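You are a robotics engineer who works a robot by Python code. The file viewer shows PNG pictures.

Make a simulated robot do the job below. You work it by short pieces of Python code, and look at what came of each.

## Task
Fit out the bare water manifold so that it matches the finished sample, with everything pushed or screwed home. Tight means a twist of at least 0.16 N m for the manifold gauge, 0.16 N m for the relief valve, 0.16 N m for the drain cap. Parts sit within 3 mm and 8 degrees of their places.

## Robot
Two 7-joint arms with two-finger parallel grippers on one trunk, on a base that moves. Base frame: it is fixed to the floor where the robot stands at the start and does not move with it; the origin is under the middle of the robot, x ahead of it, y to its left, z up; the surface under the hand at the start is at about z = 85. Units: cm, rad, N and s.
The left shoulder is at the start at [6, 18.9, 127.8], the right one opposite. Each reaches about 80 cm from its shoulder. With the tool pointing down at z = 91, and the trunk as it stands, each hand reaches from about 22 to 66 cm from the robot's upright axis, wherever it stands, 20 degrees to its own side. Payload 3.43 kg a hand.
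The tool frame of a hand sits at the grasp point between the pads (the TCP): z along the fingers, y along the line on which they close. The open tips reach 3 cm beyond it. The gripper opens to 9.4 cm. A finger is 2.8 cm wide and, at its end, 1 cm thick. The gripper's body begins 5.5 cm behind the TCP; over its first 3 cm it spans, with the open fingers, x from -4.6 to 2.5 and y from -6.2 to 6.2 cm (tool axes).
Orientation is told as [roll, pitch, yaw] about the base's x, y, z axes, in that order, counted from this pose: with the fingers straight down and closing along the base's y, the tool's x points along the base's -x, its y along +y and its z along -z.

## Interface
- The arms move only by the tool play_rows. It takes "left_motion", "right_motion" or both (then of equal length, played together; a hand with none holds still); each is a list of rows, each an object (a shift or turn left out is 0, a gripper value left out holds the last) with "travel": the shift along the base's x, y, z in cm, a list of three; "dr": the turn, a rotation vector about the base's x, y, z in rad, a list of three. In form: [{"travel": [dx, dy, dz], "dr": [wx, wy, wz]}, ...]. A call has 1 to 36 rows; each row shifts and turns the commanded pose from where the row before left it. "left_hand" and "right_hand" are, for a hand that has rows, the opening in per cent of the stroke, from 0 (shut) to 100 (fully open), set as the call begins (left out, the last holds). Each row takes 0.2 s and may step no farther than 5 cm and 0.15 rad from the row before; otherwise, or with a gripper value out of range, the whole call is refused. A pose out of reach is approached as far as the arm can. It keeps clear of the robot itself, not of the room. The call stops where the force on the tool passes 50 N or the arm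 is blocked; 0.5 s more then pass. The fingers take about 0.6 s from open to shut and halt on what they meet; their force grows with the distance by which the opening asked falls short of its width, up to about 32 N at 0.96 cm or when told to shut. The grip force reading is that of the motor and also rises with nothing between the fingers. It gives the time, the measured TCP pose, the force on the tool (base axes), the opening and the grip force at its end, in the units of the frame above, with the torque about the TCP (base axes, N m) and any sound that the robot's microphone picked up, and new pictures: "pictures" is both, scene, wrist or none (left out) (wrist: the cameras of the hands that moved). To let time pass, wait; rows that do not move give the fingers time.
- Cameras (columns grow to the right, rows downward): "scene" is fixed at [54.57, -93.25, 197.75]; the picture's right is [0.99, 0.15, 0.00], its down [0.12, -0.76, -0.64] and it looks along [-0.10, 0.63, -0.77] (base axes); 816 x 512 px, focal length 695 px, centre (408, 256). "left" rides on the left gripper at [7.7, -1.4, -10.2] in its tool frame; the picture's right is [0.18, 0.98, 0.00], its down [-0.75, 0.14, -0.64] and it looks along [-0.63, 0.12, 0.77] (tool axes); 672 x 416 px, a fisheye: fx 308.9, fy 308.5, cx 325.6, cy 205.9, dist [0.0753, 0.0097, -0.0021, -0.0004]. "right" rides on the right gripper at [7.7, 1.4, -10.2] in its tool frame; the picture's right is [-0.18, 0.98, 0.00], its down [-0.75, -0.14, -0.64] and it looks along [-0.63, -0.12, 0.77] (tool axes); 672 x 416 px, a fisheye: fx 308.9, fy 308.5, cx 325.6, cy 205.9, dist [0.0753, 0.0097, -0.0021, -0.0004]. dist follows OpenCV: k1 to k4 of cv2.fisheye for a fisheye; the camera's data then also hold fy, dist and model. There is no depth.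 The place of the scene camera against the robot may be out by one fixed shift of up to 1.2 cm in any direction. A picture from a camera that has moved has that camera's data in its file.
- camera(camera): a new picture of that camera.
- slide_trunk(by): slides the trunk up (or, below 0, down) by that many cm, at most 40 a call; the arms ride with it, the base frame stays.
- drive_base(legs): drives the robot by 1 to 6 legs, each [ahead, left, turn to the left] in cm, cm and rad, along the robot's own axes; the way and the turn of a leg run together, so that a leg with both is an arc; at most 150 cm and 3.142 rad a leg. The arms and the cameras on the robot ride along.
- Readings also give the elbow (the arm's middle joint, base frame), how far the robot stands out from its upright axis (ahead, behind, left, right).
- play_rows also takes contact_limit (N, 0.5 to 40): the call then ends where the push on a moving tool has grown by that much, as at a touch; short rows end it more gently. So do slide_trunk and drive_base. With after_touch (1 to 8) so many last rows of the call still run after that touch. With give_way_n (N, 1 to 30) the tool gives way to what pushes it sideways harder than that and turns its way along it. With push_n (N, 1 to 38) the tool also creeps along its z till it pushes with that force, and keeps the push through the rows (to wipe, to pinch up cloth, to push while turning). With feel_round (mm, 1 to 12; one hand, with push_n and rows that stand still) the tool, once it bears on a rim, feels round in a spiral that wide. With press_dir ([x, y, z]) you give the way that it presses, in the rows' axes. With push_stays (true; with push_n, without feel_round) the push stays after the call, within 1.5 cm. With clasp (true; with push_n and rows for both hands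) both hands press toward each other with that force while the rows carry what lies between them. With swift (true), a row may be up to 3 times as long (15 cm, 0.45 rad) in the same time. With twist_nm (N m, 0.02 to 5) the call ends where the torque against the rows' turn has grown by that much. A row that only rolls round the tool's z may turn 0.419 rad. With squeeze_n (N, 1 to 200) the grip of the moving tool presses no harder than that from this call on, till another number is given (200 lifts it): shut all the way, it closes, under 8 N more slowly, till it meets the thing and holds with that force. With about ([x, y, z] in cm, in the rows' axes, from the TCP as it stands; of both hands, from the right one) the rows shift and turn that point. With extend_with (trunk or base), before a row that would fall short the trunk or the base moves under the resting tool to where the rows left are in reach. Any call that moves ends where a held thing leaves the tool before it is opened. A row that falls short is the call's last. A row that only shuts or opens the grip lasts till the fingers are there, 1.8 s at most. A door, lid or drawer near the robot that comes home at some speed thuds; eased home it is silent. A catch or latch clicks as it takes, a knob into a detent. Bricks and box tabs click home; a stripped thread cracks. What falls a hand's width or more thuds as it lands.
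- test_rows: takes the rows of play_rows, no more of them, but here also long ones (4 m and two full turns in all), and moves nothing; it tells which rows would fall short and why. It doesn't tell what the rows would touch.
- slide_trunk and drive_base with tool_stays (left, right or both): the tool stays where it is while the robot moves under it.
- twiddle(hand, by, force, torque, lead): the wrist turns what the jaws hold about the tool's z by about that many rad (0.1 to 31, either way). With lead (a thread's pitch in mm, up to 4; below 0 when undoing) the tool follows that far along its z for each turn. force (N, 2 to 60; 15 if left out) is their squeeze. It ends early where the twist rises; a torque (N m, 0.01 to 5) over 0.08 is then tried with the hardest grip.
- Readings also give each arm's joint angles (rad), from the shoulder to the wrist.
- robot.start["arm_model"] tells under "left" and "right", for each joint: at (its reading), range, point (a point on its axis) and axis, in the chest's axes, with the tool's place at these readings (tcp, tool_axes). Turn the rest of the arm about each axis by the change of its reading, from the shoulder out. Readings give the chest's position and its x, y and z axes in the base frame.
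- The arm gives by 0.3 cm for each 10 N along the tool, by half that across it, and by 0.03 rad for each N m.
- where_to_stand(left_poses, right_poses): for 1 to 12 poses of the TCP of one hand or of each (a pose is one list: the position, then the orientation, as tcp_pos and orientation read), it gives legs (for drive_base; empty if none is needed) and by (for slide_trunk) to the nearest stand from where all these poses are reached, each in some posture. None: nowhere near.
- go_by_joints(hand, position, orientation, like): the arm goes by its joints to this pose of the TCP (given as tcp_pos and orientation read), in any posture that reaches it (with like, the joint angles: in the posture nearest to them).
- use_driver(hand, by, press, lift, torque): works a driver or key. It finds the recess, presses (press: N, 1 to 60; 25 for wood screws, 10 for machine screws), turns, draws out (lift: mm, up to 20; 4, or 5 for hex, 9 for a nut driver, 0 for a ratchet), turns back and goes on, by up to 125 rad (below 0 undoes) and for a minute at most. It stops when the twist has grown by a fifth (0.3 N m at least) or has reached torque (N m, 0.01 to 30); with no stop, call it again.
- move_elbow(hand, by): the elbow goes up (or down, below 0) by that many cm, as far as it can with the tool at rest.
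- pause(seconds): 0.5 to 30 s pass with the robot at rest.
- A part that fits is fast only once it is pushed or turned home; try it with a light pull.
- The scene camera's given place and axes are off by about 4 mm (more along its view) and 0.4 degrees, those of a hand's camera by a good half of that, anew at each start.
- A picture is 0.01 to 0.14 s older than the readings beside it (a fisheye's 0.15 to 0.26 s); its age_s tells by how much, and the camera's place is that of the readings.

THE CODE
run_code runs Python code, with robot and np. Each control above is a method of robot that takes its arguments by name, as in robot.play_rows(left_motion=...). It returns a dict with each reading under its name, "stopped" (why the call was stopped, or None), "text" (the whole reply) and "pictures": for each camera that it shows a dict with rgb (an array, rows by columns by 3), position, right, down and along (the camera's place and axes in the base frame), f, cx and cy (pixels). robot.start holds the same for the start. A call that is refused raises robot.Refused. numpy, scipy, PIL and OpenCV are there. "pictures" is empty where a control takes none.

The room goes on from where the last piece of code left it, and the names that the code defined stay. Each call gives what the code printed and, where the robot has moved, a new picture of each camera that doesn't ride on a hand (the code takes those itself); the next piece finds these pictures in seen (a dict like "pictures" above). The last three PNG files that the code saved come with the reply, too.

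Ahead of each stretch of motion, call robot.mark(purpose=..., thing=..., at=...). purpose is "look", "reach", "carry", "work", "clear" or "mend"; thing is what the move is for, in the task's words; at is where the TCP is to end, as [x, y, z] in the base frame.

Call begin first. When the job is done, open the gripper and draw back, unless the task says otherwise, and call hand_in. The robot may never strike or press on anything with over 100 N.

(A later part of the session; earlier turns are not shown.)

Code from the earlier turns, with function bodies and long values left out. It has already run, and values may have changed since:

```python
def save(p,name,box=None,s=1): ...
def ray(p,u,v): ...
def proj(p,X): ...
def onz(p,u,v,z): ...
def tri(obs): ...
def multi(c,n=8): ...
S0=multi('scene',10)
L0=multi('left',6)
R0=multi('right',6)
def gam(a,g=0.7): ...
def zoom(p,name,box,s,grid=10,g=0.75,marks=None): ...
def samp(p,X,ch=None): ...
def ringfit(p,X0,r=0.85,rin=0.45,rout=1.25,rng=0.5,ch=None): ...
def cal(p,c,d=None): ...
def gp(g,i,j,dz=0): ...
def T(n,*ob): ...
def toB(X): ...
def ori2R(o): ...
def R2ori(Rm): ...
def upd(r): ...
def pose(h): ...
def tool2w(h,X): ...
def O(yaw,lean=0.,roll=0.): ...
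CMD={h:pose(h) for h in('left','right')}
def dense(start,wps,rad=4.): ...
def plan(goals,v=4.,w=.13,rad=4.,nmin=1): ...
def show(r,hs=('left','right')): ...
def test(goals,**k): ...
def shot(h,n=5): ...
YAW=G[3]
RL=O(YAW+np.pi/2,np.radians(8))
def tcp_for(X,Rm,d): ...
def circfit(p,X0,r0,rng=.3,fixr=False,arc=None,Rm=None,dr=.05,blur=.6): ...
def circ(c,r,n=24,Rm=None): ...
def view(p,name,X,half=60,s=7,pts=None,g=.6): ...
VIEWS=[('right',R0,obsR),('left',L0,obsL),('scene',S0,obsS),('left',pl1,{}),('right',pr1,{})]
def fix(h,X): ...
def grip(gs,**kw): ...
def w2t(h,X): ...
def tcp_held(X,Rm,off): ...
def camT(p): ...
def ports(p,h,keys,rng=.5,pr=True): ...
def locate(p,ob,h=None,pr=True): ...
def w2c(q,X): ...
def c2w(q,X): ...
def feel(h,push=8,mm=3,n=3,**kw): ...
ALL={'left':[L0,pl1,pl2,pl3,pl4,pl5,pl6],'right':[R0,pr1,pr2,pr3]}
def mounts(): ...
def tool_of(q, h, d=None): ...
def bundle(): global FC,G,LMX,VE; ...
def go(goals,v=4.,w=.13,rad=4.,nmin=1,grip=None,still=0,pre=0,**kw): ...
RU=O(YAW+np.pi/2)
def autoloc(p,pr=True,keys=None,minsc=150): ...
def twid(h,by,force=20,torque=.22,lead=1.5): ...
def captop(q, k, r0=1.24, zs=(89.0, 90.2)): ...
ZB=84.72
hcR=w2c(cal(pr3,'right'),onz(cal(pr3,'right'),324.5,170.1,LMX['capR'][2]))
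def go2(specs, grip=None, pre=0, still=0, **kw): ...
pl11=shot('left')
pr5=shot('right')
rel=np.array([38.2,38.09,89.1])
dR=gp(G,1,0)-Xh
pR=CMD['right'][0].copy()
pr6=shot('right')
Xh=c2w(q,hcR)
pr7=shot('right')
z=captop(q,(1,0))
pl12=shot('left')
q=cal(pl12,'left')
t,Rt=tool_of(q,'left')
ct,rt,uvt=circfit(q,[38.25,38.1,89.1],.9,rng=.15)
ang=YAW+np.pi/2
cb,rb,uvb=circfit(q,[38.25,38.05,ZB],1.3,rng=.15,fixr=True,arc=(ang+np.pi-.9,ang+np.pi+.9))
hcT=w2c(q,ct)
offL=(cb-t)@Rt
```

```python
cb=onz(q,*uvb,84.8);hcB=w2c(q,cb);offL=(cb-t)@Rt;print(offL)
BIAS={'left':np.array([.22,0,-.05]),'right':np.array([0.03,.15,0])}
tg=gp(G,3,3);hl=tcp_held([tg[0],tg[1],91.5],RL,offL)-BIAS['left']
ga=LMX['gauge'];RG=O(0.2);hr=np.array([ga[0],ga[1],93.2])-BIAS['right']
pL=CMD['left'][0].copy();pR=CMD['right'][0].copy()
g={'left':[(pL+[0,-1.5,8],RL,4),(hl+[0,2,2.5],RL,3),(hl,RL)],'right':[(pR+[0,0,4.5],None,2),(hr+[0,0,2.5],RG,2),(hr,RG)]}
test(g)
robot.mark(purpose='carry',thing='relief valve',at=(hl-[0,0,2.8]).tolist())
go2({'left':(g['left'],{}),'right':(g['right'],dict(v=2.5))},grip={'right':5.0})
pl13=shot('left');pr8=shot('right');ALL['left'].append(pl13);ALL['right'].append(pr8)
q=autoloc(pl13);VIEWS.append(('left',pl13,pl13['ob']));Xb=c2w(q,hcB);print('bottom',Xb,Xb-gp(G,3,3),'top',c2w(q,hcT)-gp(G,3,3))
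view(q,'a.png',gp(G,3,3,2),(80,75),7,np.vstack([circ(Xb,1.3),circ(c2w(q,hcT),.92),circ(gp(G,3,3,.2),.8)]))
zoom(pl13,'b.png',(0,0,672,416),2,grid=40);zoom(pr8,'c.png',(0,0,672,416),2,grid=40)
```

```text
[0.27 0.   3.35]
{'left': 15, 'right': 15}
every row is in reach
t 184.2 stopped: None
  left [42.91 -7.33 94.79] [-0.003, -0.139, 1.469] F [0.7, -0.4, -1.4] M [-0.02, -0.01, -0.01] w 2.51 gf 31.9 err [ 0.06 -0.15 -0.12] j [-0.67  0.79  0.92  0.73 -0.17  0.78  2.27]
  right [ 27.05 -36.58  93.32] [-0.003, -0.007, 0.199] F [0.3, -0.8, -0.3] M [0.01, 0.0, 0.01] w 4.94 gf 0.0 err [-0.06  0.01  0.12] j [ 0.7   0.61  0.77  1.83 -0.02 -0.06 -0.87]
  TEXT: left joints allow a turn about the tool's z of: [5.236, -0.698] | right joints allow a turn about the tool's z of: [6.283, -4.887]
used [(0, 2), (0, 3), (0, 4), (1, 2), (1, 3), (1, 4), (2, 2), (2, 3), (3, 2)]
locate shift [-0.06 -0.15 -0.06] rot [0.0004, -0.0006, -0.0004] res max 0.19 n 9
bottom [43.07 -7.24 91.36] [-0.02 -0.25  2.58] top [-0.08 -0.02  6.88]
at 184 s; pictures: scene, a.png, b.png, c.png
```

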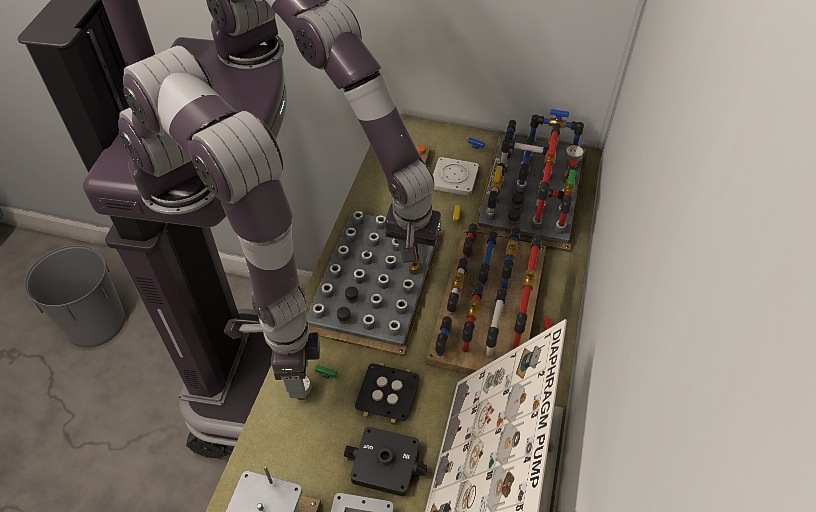

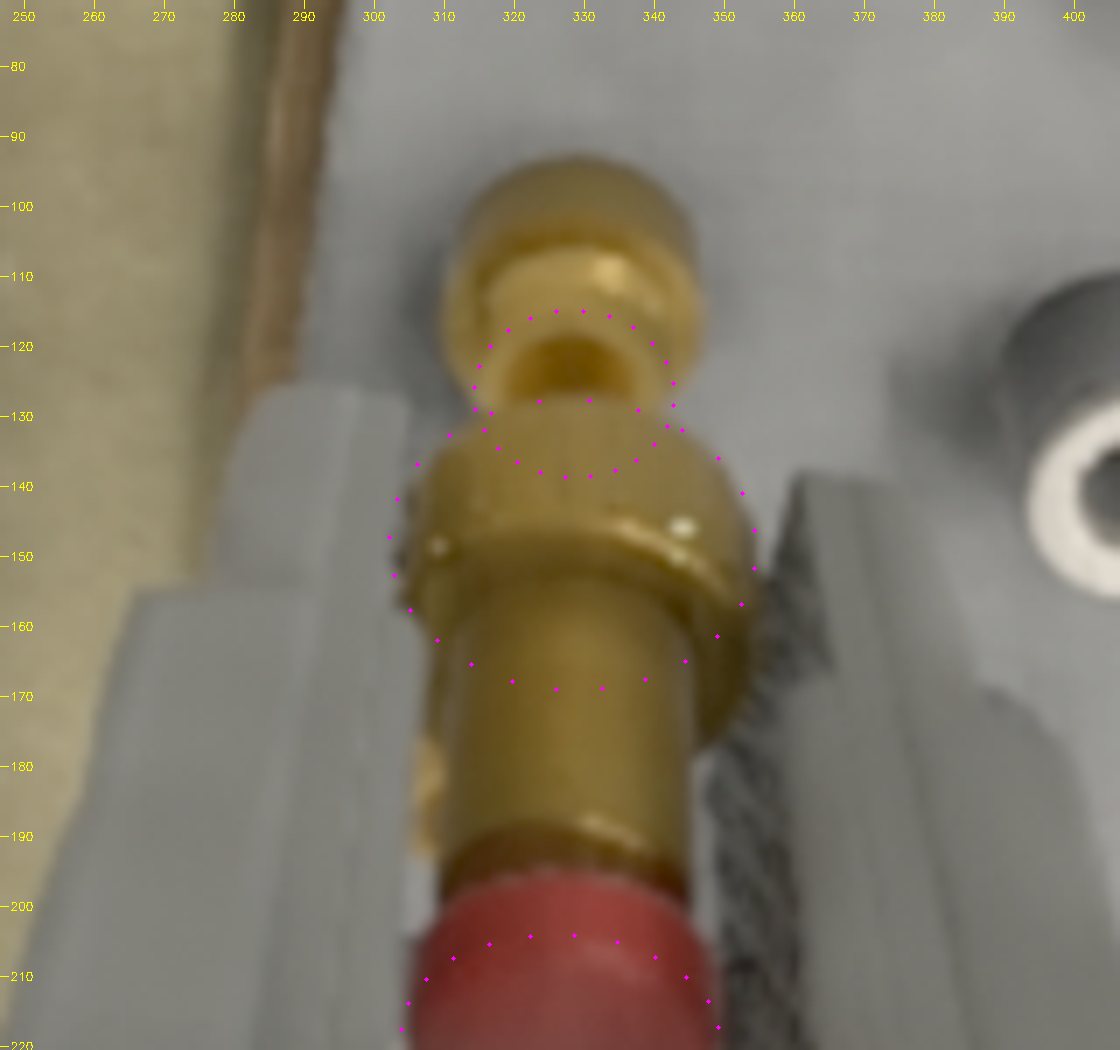

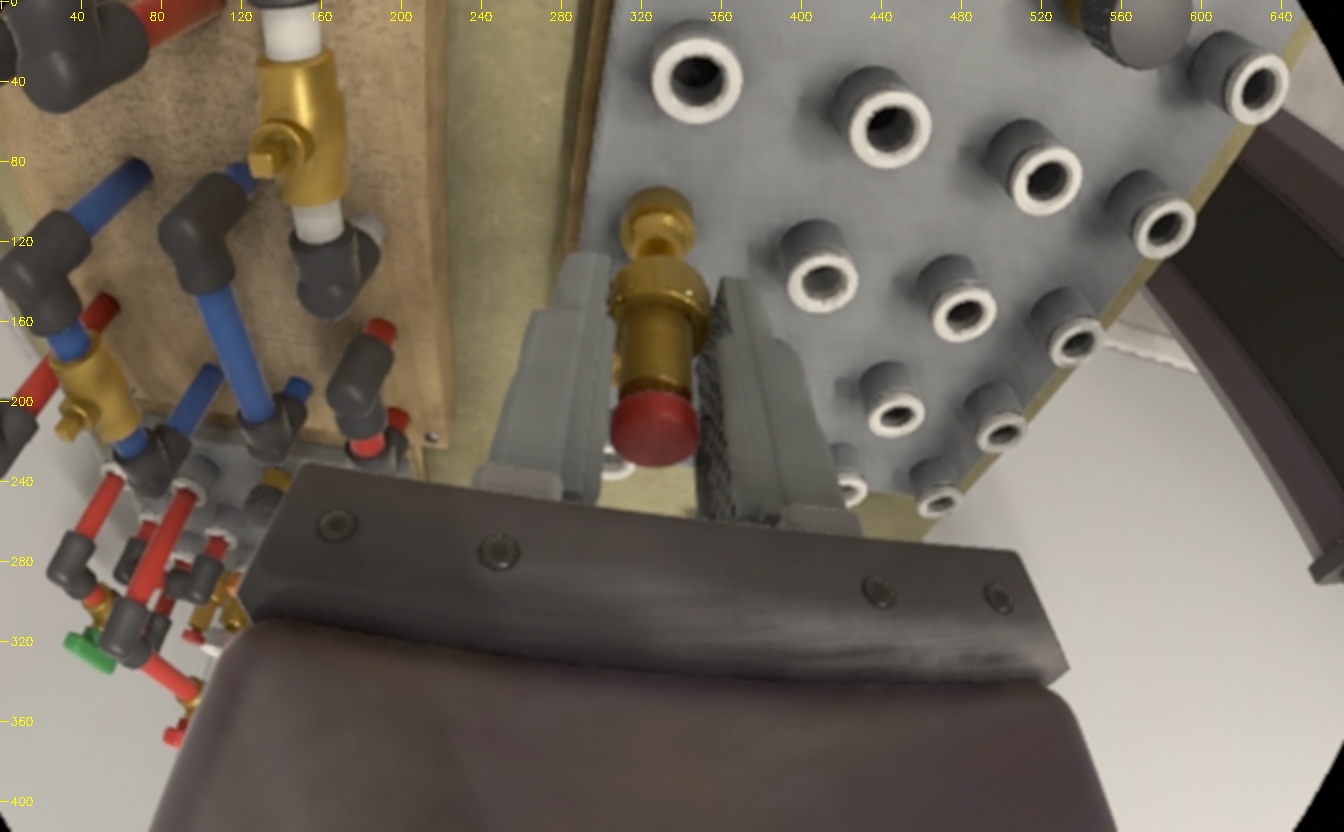

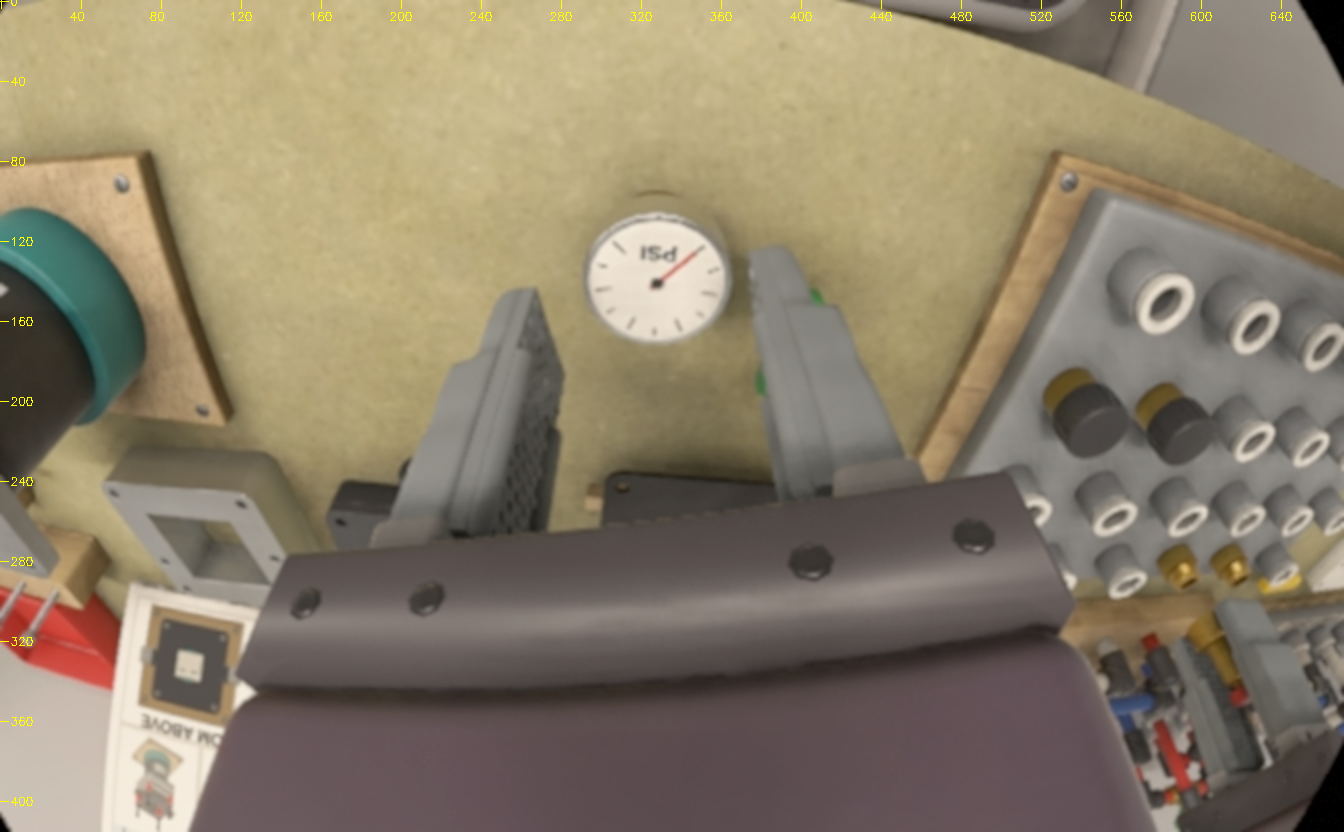

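```python
qg=autoloc(pr8);tg_,Rt=tool_of(qg,'right');cg,rg,uvg=circfit(qg,onz(qg,328.5,140,88.45),1.85,rng=.1);print('gauge',cg,rg,onz(qg,328.2,141.7,88.5),LMX['gauge'],'tool',tg_)
gc=np.array([(cg[0]+LMX['gauge'][0])/2,(cg[1]+LMX['gauge'][1])/2,88.45])
dR=np.array([gc[0],gc[1],89.9])-tg_
dL=np.array([0.03,0.2,0]);pL=CMD['left'][0].copy();pR=CMD['right'][0].copy()
go2({'right':([(pR+dR,RG)],dict(v=.5)),'left':([(pL+dL+[0,0,-1.4],None,.5),(pL+dL+[0,0,-3.1],None)],dict(v=.25))},contact_limit=3.5,still=2)
pl14=shot('left');q=autoloc(pl14);Xb=c2w(q,hcB);print('bottom',Xb,Xb-gp(G,3,3),'top',c2w(q,hcT)-gp(G,3,3))
view(q,'a.png',gp(G,3,3,2),(80,75),7,np.vstack([circ(Xb,1.3),circ(c2w(q,hcT),.92)]))
pr9=shot('right');qg=cal(pr9,'right');view(qg,'b.png',gc,(90,75),6,circ(gc,rg))
```

```text
used [(0, 0), (0, 1), (1, 2), (1, 3), (2, 1), (2, 2)]
locate shift [0.04 0.01 0.01] rot [-0.0013, -0.0015, -0.0016] res max 0.13 n 6
gauge [ 27.17 -36.44  88.45] 1.8264554826799098 [ 27.13 -36.44  88.5 ] [ 27.14 -36.44  88.47] tool [ 27.1  -36.58  93.24]
t 187.5 stopped: stopped in row 14 (left hand): the force on the tool changed by as much as was asked; the commanded pose now lies on the row's line, as far along as the tool got
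  right [ 27.21 -36.44  89.98] [-0.001, -0.007, 0.199] F [-1.0, 0.1, 0.0] M [0.01, 0.03, 0.01] w 4.94 gf 0.0 err [0.05 0.02 0.12] j [ 0.69  0.72  0.79  1.74 -0.02 -0.11 -0.88]
  left [42.95 -7.14 91.99] [-0.001, -0.141, 1.469] F [1.0, 0.4, -0.7] M [0.09, 0.05, -0.03] w 2.51 gf 31.8 err [0. 0. 0.] j [-0.67  0.88  0.91  0.69 -0.18  0.74  2.27]
  TEXT: left joints allow a turn about the tool's z of: [5.236, -0.698] | right joints allow a turn about the tool's z of: [6.283, -4.887] | stopped in row 14 (left hand): the force on the tool changed by as much as was asked; the commanded pose now lies on the row's line, as far along as the tool got
used [(0, 2), (0, 3), (0, 4), (1, 2), (1, 3), (1, 4), (2, 2), (3, 2)]
locate shift [-0.1  -0.08 -0.03] rot [-0.0016, -0.0002, 0.001] res max 0.25 n 8
bottom [43.14 -6.92 88.6 ] [ 0.05  0.06 -0.18] top [-0.    0.29  4.12]
at 188 s; pictures: scene, a.png, b.png
```

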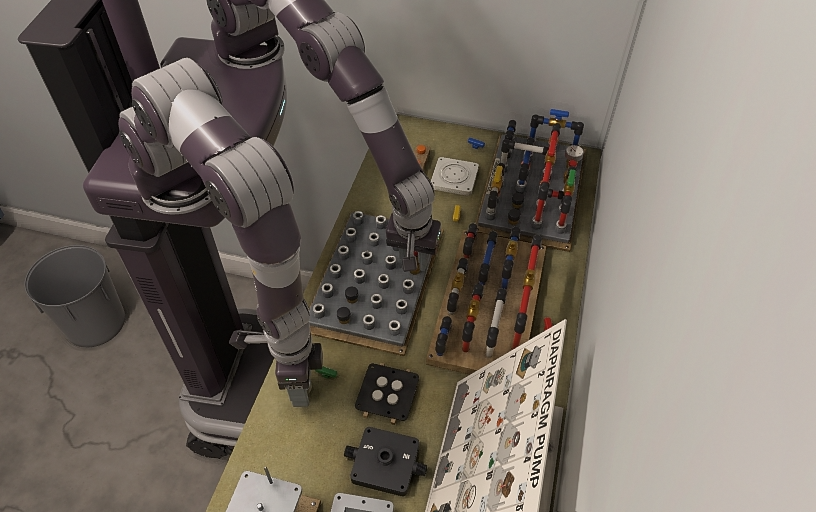

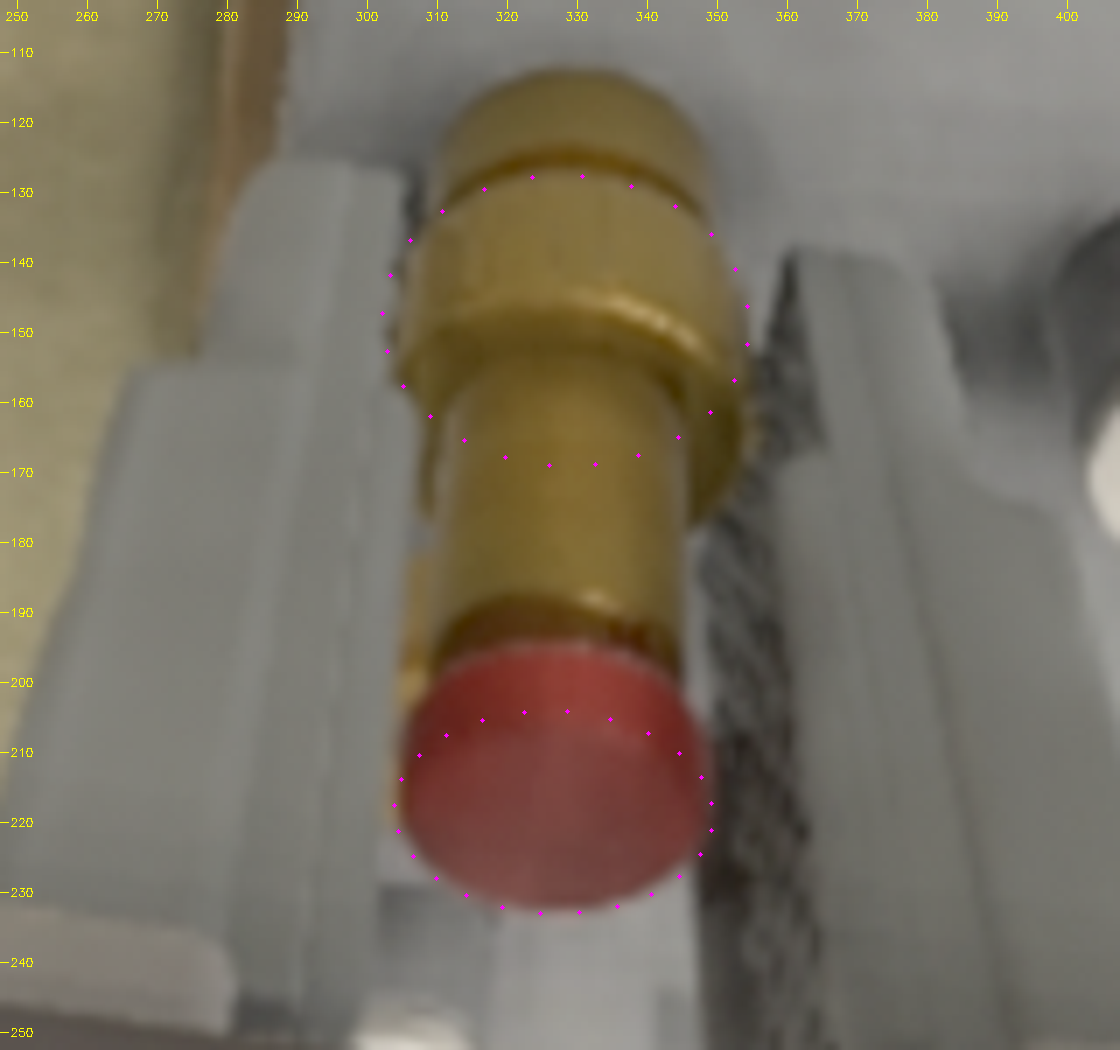

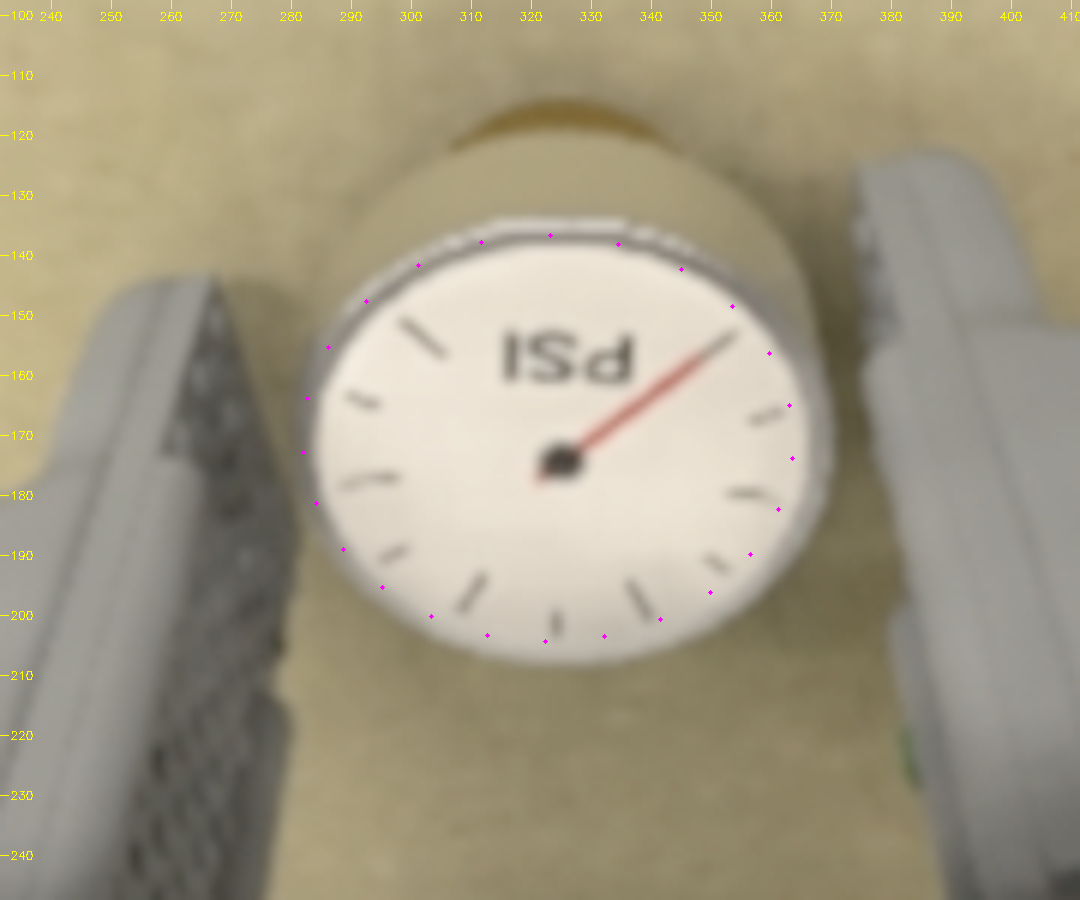

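```python
def on_tool_plane(p,h,u,v,ax,val):
    q_=cal(p,h);t_,R_=tool_of(q_,h);o=(q_['position']-t_)@R_;d=ray(q_,u,v)@R_;return o+d*(val-o[ax])/d[ax]
print('left finger, w=3.87')
for uv in[(290,126),(270,126),(259.5,151),(249,152),(286,156),(291,159),(240,185),(222,228)]: print(uv,on_tool_plane(pl11,'left',*uv,0,1.42))
print('right finger, w=4.94')
for uv in[(375,126),(393,125),(405.5,152),(376,160)]: print(uv,on_tool_plane(pr9,'right',*uv,0,1.42))
for uv in[(405.5,152.5),(417.5,154),(459,228)]: print(uv,on_tool_plane(pr8,'right',*uv,0,1.42))
robot.mark(purpose='work',thing='relief valve',at=[*gp(G,3,3)[:2],91.3])
t,Rt=tool_of(q,'left');want=np.array([*gp(G,3,3)[:2],91.65])
go({'left':[(CMD['left'][0]+(want-t)+[-0.05,0,0],RU)]},v=.5,w=.06,grip={'left':3.4},pre=3)
pl15=shot('left');ALL['left'].append(pl15);q=autoloc(pl15);VIEWS.append(('left',pl15,pl15['ob']))
t,Rt=tool_of(q,'left');print('tool',t,t-want,R2ori(Rt))
for z in(92.8,93.0,93.2):
    c,r,uv=circfit(q,[*want[:2],z],.9,rng=.15);print(z,c-gp(G,3,3),r)
view(q,'a.png',gp(G,3,3,2),(80,75),7,np.vstack([circ([*want[:2],88.65],1.27),circ([*want[:2],93.0],.91)]))
```

```text
left finger, w=3.87
(290, 126) [ 1.42 -2.01  2.92]
(270, 126) [ 1.42 -2.9   2.62]
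(259.5, 151) [ 1.42 -2.96  0.34]
(249, 152) [ 1.42 -3.34  0.15]
(286, 156) [ 1.42 -1.9   0.26]
(291, 159) [ 1.42 -1.69  0.09]
(240, 185) [ 1.42 -3.22 -1.97]
(222, 228) [ 1.42 -3.29 -4.03]
right finger, w=4.94
(375, 126) [1.42 2.53 2.78]
(393, 125) [1.42 3.32 2.62]
(405.5, 152) [1.42 3.38 0.21]
(376, 160) [ 1.42  2.2  -0.05]
(405.5, 152.5) [1.42 3.37 0.18]
(417.5, 154) [ 1.42  3.78 -0.05]
(459, 228) [ 1.42  4.03 -4.07]
t 189.6 stopped: None
  left [42.77 -6.96 91.65] [-0.003, -0.002, 1.463] F [-0.1, -0.2, 0.2] M [0.01, -0.03, -0.03] w 3.43 gf 0.0 err [-0.1   0.04 -0.03] j [-0.61  0.82  0.97  0.74 -0.    0.61  2.08]
  TEXT: left joints allow a turn about the tool's z of: [5.061, -0.873]
used [(0, 2), (0, 3), (0, 4), (1, 2), (1, 3), (2, 2), (3, 2)]
locate shift [-0.17  0.01 -0.03] rot [0.0024, -0.0024, 0.0004] res max 0.19 n 7
tool [43.   -6.98 91.62] [-0.09  0.   -0.03] [-0.   -0.01  1.46]
92.8 [ 0.02 -0.18  4.02] 0.8548689289748721
93.0 [0.02 0.11 4.22] 0.8906270360597459
93.2 [ 0.03 -0.08  4.42] 0.8695828681387454
at 190 s; pictures: scene, a.png
```

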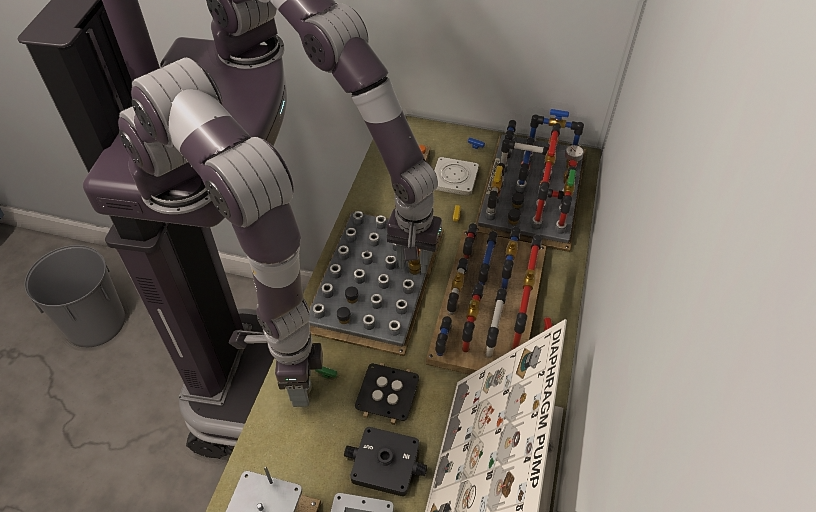

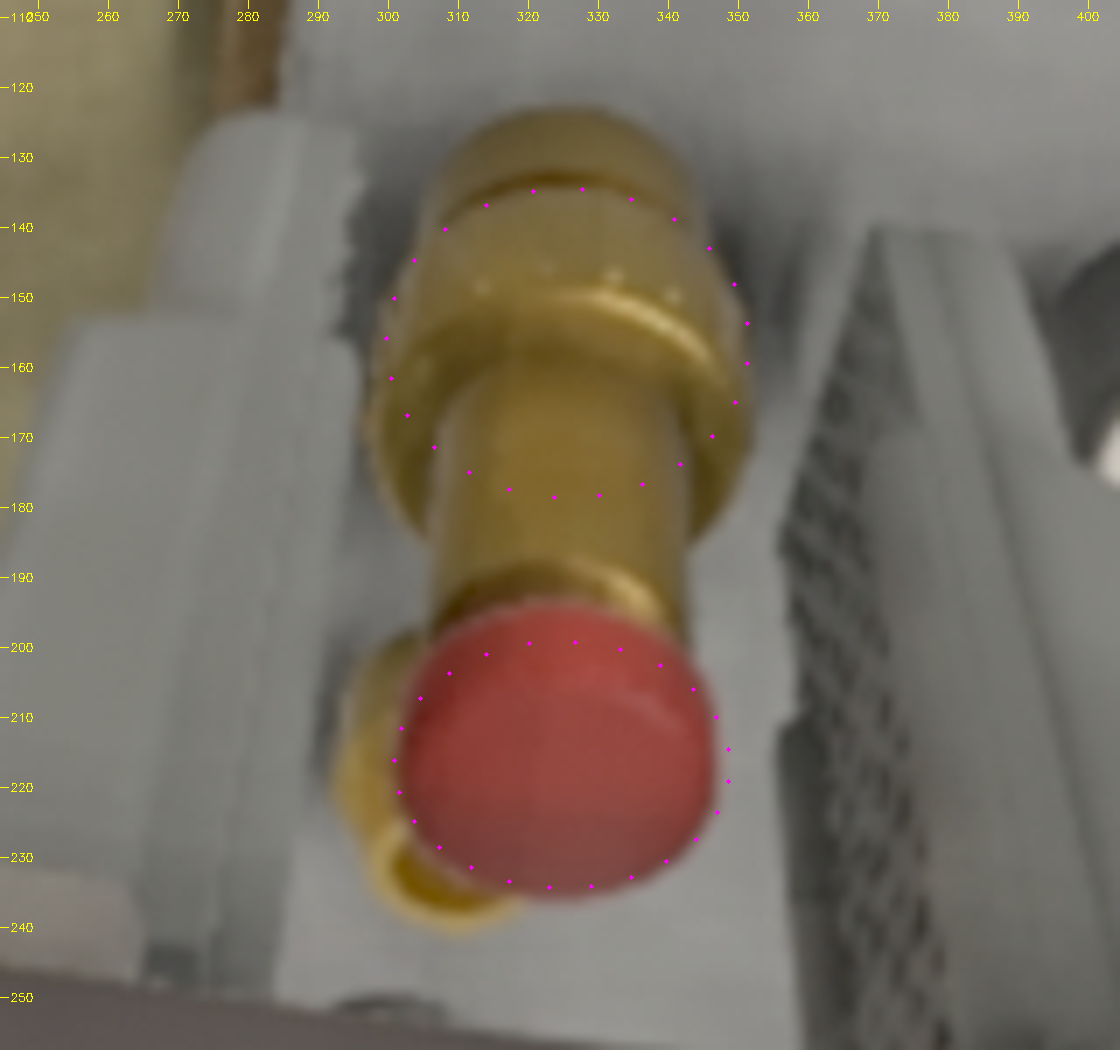

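```python
go({'left':[(CMD['left'][0]+[.13,0,0],None)]},grip={'left':2.8},still=1)
r=twid('left',25,lead=1.8)
pl16=shot('left');ALL['left'].append(pl16);q=autoloc(pl16);t,Rt=tool_of(q,'left');VIEWS.append(('left',pl16,pl16['ob']))
z=captop(q,(3,3),.87,(92,93.4));print('tool',t,t-want,'top',z,'before',captop(autoloc(pl15,False),(3,3),.87,(92,93.4)))
view(q,'a.png',gp(G,3,3,2),(80,75),7,np.vstack([circ([*want[:2],88.1],1.27),circ([*want[:2],z],.87)]))
zoom(pl16,'b.png',(0,0,672,416),2,grid=40)
```

```text
t 190.2 stopped: None
  left [42.99 -7.12 91.66] [-0.001, -0.001, 1.463] F [0.5, -0.2, -0.6] M [0.0, -0.01, 0.01] w 2.8 gf 0.0 err [-0.01 -0.12 -0.02] j [-0.61  0.82  0.96  0.74 -0.    0.62  2.08]
  TEXT: left joints allow a turn about the tool's z of: [5.061, -0.873]
t 264.3 stopped: the twist at the wrist rose to the torque asked for
  left [42.88 -7.13 91.5 ] [-0.003, 0.006, -1.315] F [-0.4, -0.1, 0.6] M [0.0, 0.0, -0.02] w 3.98 gf 0.2 err [0. 0. 0.] j [-0.61  0.97  0.59  1.08 -0.    0.5  -0.7 ]
  TEXT: fingers rolled: 19.094 | strokes: 9 | stopped: the twist at the wrist rose to the torque asked for
used [(0, 0), (0, 1), (0, 2), (1, 2), (1, 3)]
locate shift [ 0.02  0.08 -0.07] rot [0.0043, -0.0006, -0.0011] res max 0.17 n 5
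tool [43.09 -6.99 91.29] [ 0.   -0.   -0.36] top 92.5800000000003 before 93.12000000000057
at 264 s; pictures: scene, a.png, b.png
```

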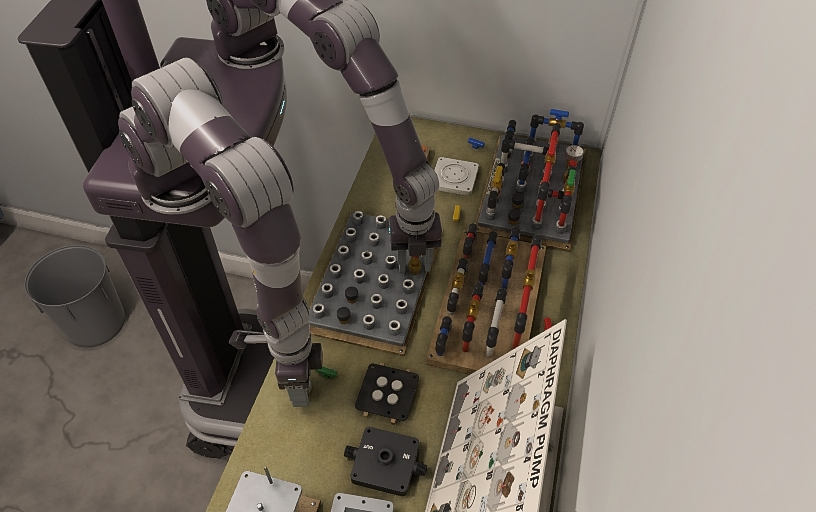

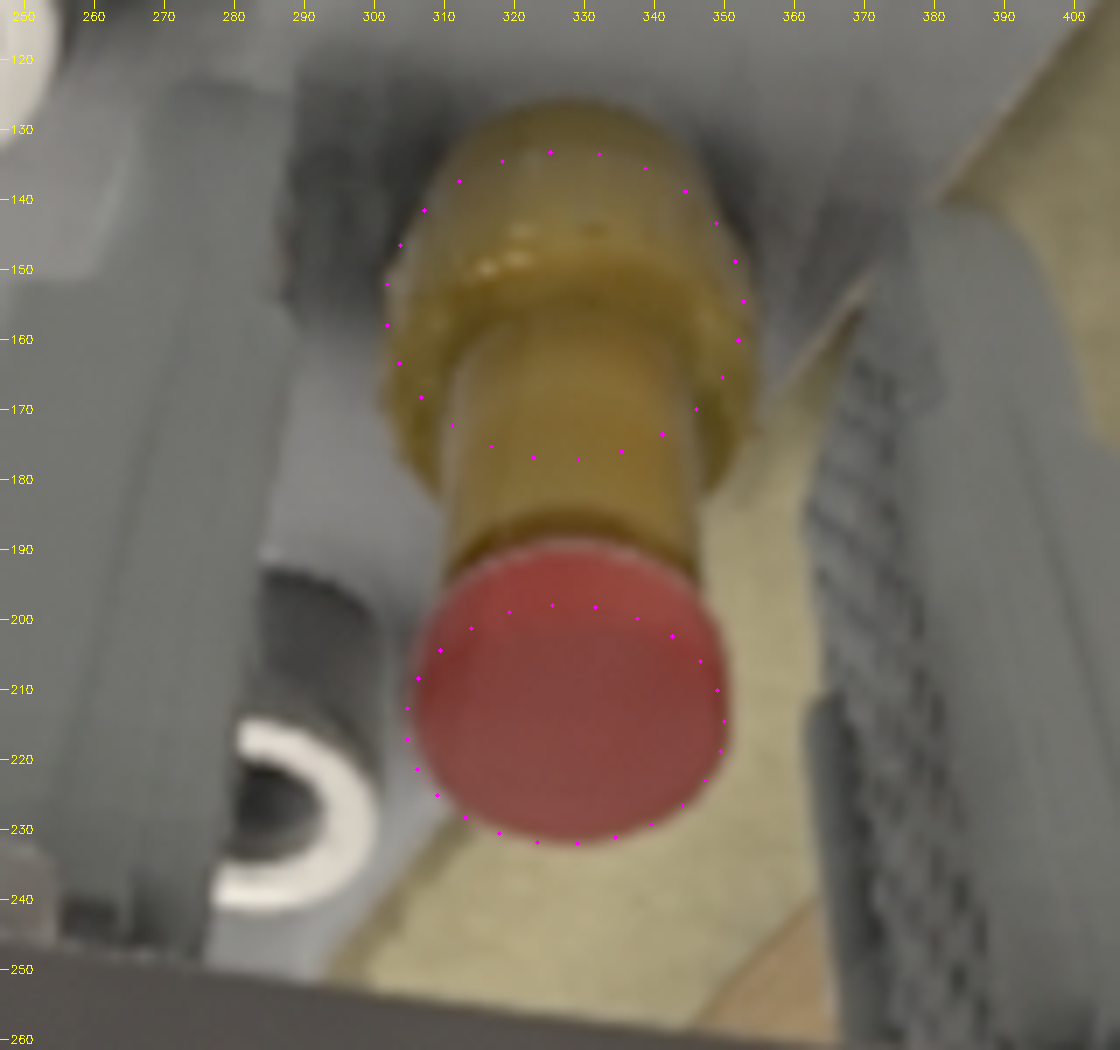

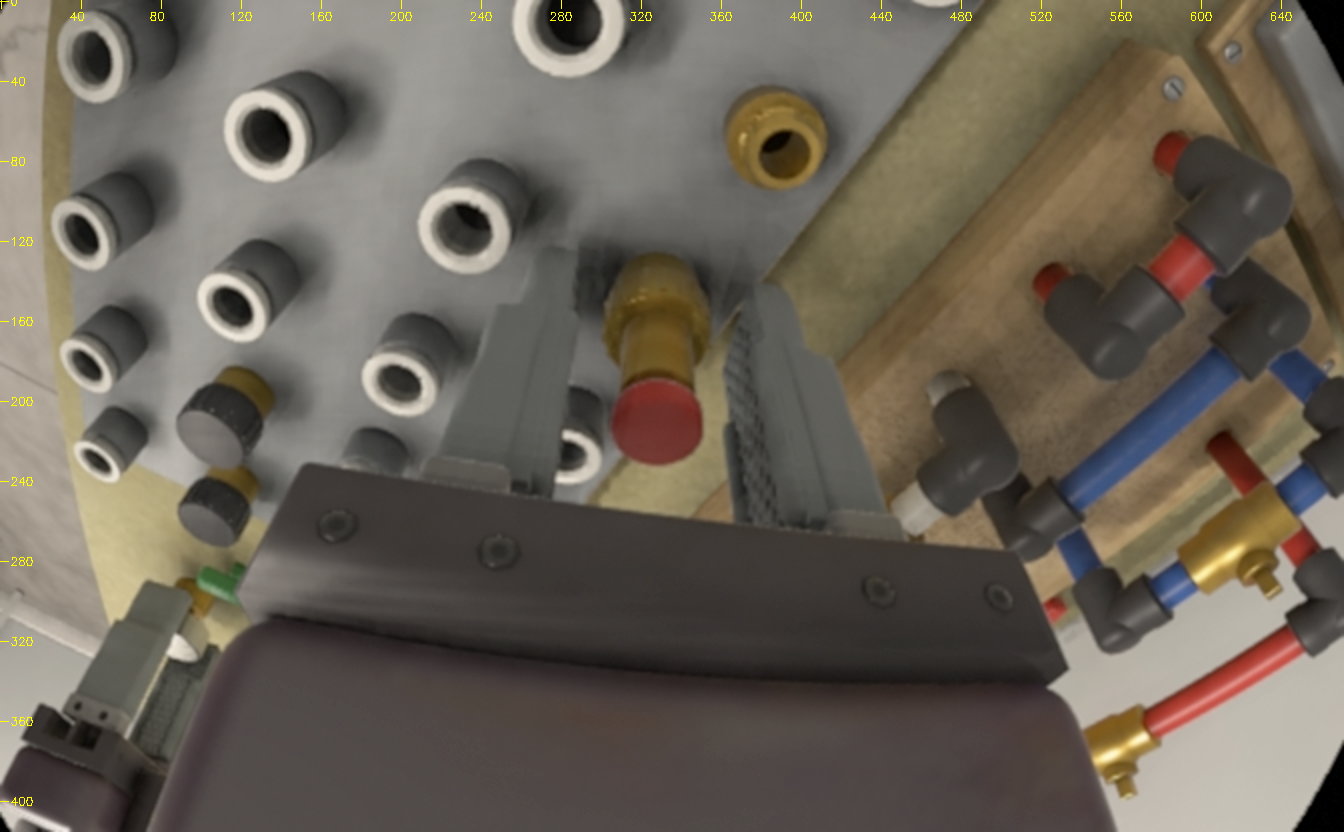

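```python
bundle()
qg=cal(pr9,'right');t,Rt=tool_of(qg,'right');cg,rg,uvg=circfit(qg,onz(qg,325,173,88.45),1.85,rng=.1);print('gauge',cg,rg,(cg-t)@Rt,(onz(qg,325,174.3,88.5)-t)@Rt)
robot.mark(purpose='reach',thing='manifold gauge',at=pose('right')[0].tolist())
grip({'right':0})
pr10=shot('right');qg=cal(pr10,'right');t,Rt=tool_of(qg,'right');cg,rg,uvg=circfit(qg,cg,1.85,rng=.1);print('gauge',cg,rg,(cg-t)@Rt,t)
ang=.2
cb,rb,uvb=circfit(qg,[cg[0],cg[1],84.8],1.27,rng=.2,fixr=True,arc=(ang+np.pi-.5,ang+np.pi+.5));print(cb)
view(qg,'a.png',cg,(90,75),6,np.vstack([circ(cg,rg),circ(cb,1.27)]))
```

```text
G [35.372, -8.7054, 88.79, -0.1015] sd [0.0338, 0.0314, 0.0877, 0.0013] rms 0.55 max 2.3 fing [1.43 2.92]
left [-0.07 -0.16  0.04] [-0.18 -0.11 -0.16] sd [0.03 0.06 0.07]
right [ 0.07 -0.19  0.24] [-0.03 -0.09 -0.09] sd [0.03 0.06 0.08]
scene [0.97 0.37 0.54] [-0.04 -0.09 -0.19] sd [0.35 0.29 0.21]
gauge [ 27.3  -36.32  88.45] 1.885905981291494 [-0.06 -0.01  1.57] [ 0.06 -0.01  1.52]
t 265.4 stopped: None
  right [ 27.23 -36.45  89.97] [0.001, -0.005, 0.201] F [-0.2, -0.1, 0.8] M [0.03, -0.05, -0.01] w 3.83 gf 31.5 err [0.07 0.01 0.11] j [ 0.69  0.72  0.79  1.73 -0.03 -0.1  -0.87]
  TEXT: right joints allow a turn about the tool's z of: [6.283, -4.887]
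gauge [ 27.21 -36.32  88.45] 1.849190695073933 [-0.05 -0.09  1.54] [ 27.14 -36.25  89.99]
[ 27.38 -36.41  84.8 ]
at 265 s; pictures: scene, a.png
```

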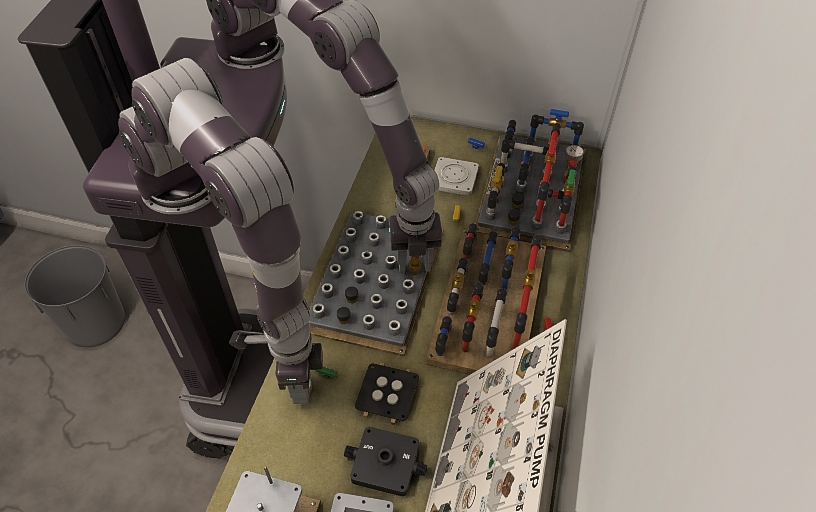

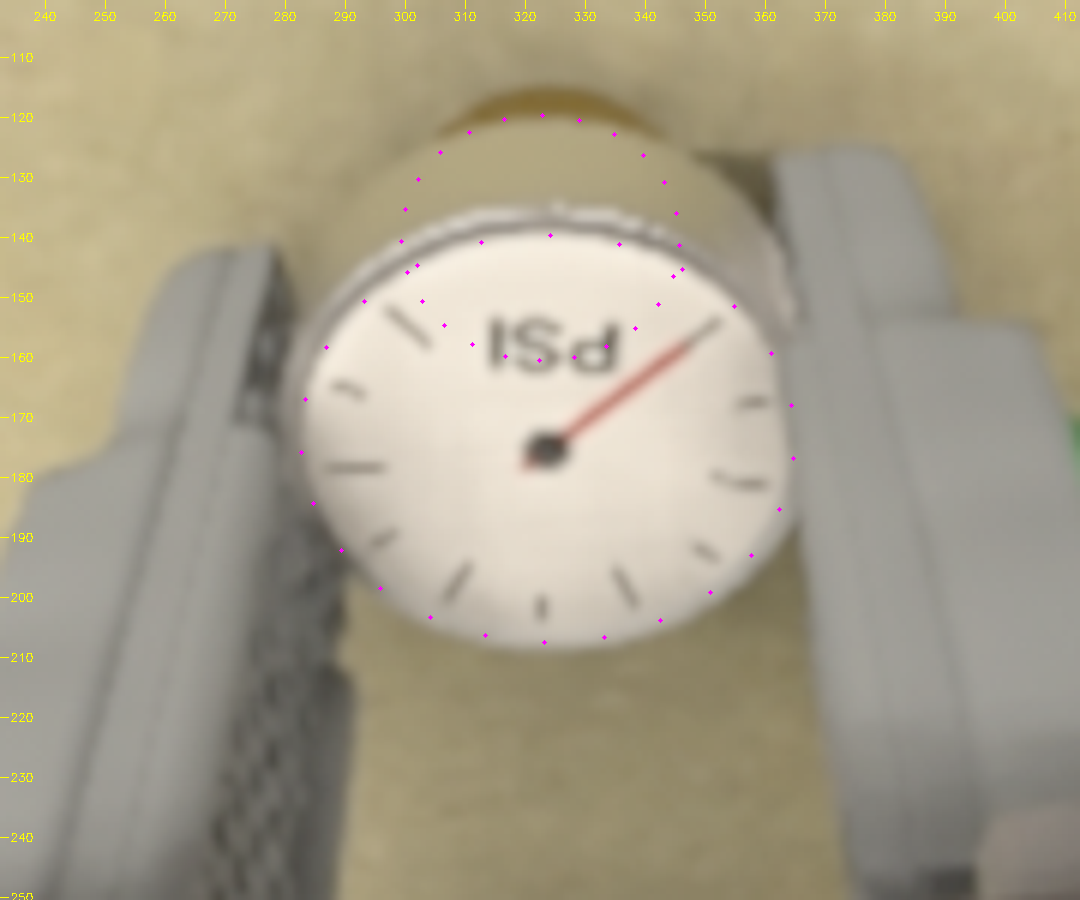

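```python
nb=onz(qg,323.5,115.3,84.8);cb=nb+1.26*np.array([np.cos(.2),np.sin(.2),0]);print(cb,(cb-t)@Rt)
cb=np.array([(cb[0]+cg[0])/2,(cb[1]+cg[1])/2,84.8]);hcGB=w2c(qg,cb);hcGT=w2c(qg,cg);offR=(cb-t)@Rt;print(offR)
S=cal(S0,'scene');L=cal(L0,'left');R=cal(R0,'right')
PL=[T('plug0',(S,404.3,192),(L,367.7,99.8)),T('plug1',(S,409.9,176.7),(L,407.8,112.3)),T('plug2',(S,415.3,161.8),(L,444.5,125)),T('plug3',(S,420.9,147.6),(L,477.3,137.3))]
RP=O(YAW)
tg=gp(G,3,4);hr=tcp_held([tg[0],tg[1],91.3],RG,offR)-BIAS['right']
hl=np.array([PL[3][0],PL[3][1],92.8])-BIAS['left']
pL=CMD['left'][0].copy();pR=CMD['right'][0].copy()
gl=[(pL+[0,0,7],None,2.5),(hl+[0,-2,4],RP,3),(hl,RP)];gr=[(pR+[0,0,9.5],None,4),(hr+[-1,-1,3.5],RG,2),(hr,RG)]
test({'left':gl,'right':gr})
robot.mark(purpose='carry',thing='manifold gauge',at=(hr-[0,0,2.7]).tolist())
go2({'left':(gl,dict(v=4)),'right':(gr,dict(v=2.6))},grip={'left':3.3})
pl17=shot('left');pr11=shot('right');ALL['left'].append(pl17);ALL['right'].append(pr11)
q=autoloc(pr11);VIEWS.append(('right',pr11,pr11['ob']));Xb=c2w(q,hcGB);print('bottom',Xb,Xb-gp(G,3,4),'top',c2w(q,hcGT)-gp(G,3,4))
zoom(pr11,'a.png',(0,0,672,416),2,grid=40,marks=proj(q,np.vstack([circ(Xb,1.26),circ(c2w(q,hcGT),1.85),circ(gp(G,3,4,-1.8),1.1)])));zoom(pl17,'b.png',(0,0,672,416),2,grid=40)
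```

```text
[ 27.09 -36.13  84.8 ] [0.05 0.13 5.19]
[0.   0.02 5.19]
plug0 [37.71 13.6  87.77] [array([-0.1,  0. ]), array([0. , 0.1])]
plug1 [38.17 18.52 87.79] [array([-0.1,  0.1]), array([0.1, 0.2])]
plug2 [38.64 23.43 87.87] [array([-0.1,  0.1]), array([0.1, 0.3])]
plug3 [39.18 28.41 87.83] [array([-0.2,  0.2]), array([0.3, 0.4])]
{'left': 14, 'right': 14}
every row is in reach
t 270.5 stopped: None
  left [39.15 28.52 92.73] [-0.003, -0.002, -0.11] F [0.5, -0.5, -0.5] M [-0.05, 0.01, 0.0] w 3.27 gf 0.0 err [ 0.19  0.11 -0.12] j [ 0.28  0.61  0.83  1.49  0.02  0.2  -0.41]
  right [43.6  -2.28 96.54] [-0.001, -0.005, 0.199] F [0.1, 0.2, 0.0] M [-0.01, -0.03, -0.01] w 3.83 gf 31.9 err [ 0.03 -0.1   0.05] j [-0.42  0.73  0.55  1.45 -0.01  0.41  0.23]
  TEXT: left joints allow a turn about the tool's z of: [2.618, -3.316] | right joints allow a turn about the tool's z of: [2.793, -3.142]
used [(2, 0), (2, 1), (2, 2), (2, 3), (2, 4), (2, 5), (3, 0), (3, 1), (3, 2)]
locate shift [ 0.09 -0.08  0.07] rot [0.0018, 0.0016, 0.001] res max 0.12 n 9
bottom [43.71 -2.12 91.29] [ 0.12 -0.11  2.5 ] top [ 0.18 -0.22  6.15]
at 271 s; pictures: scene, a.png, b.png
```

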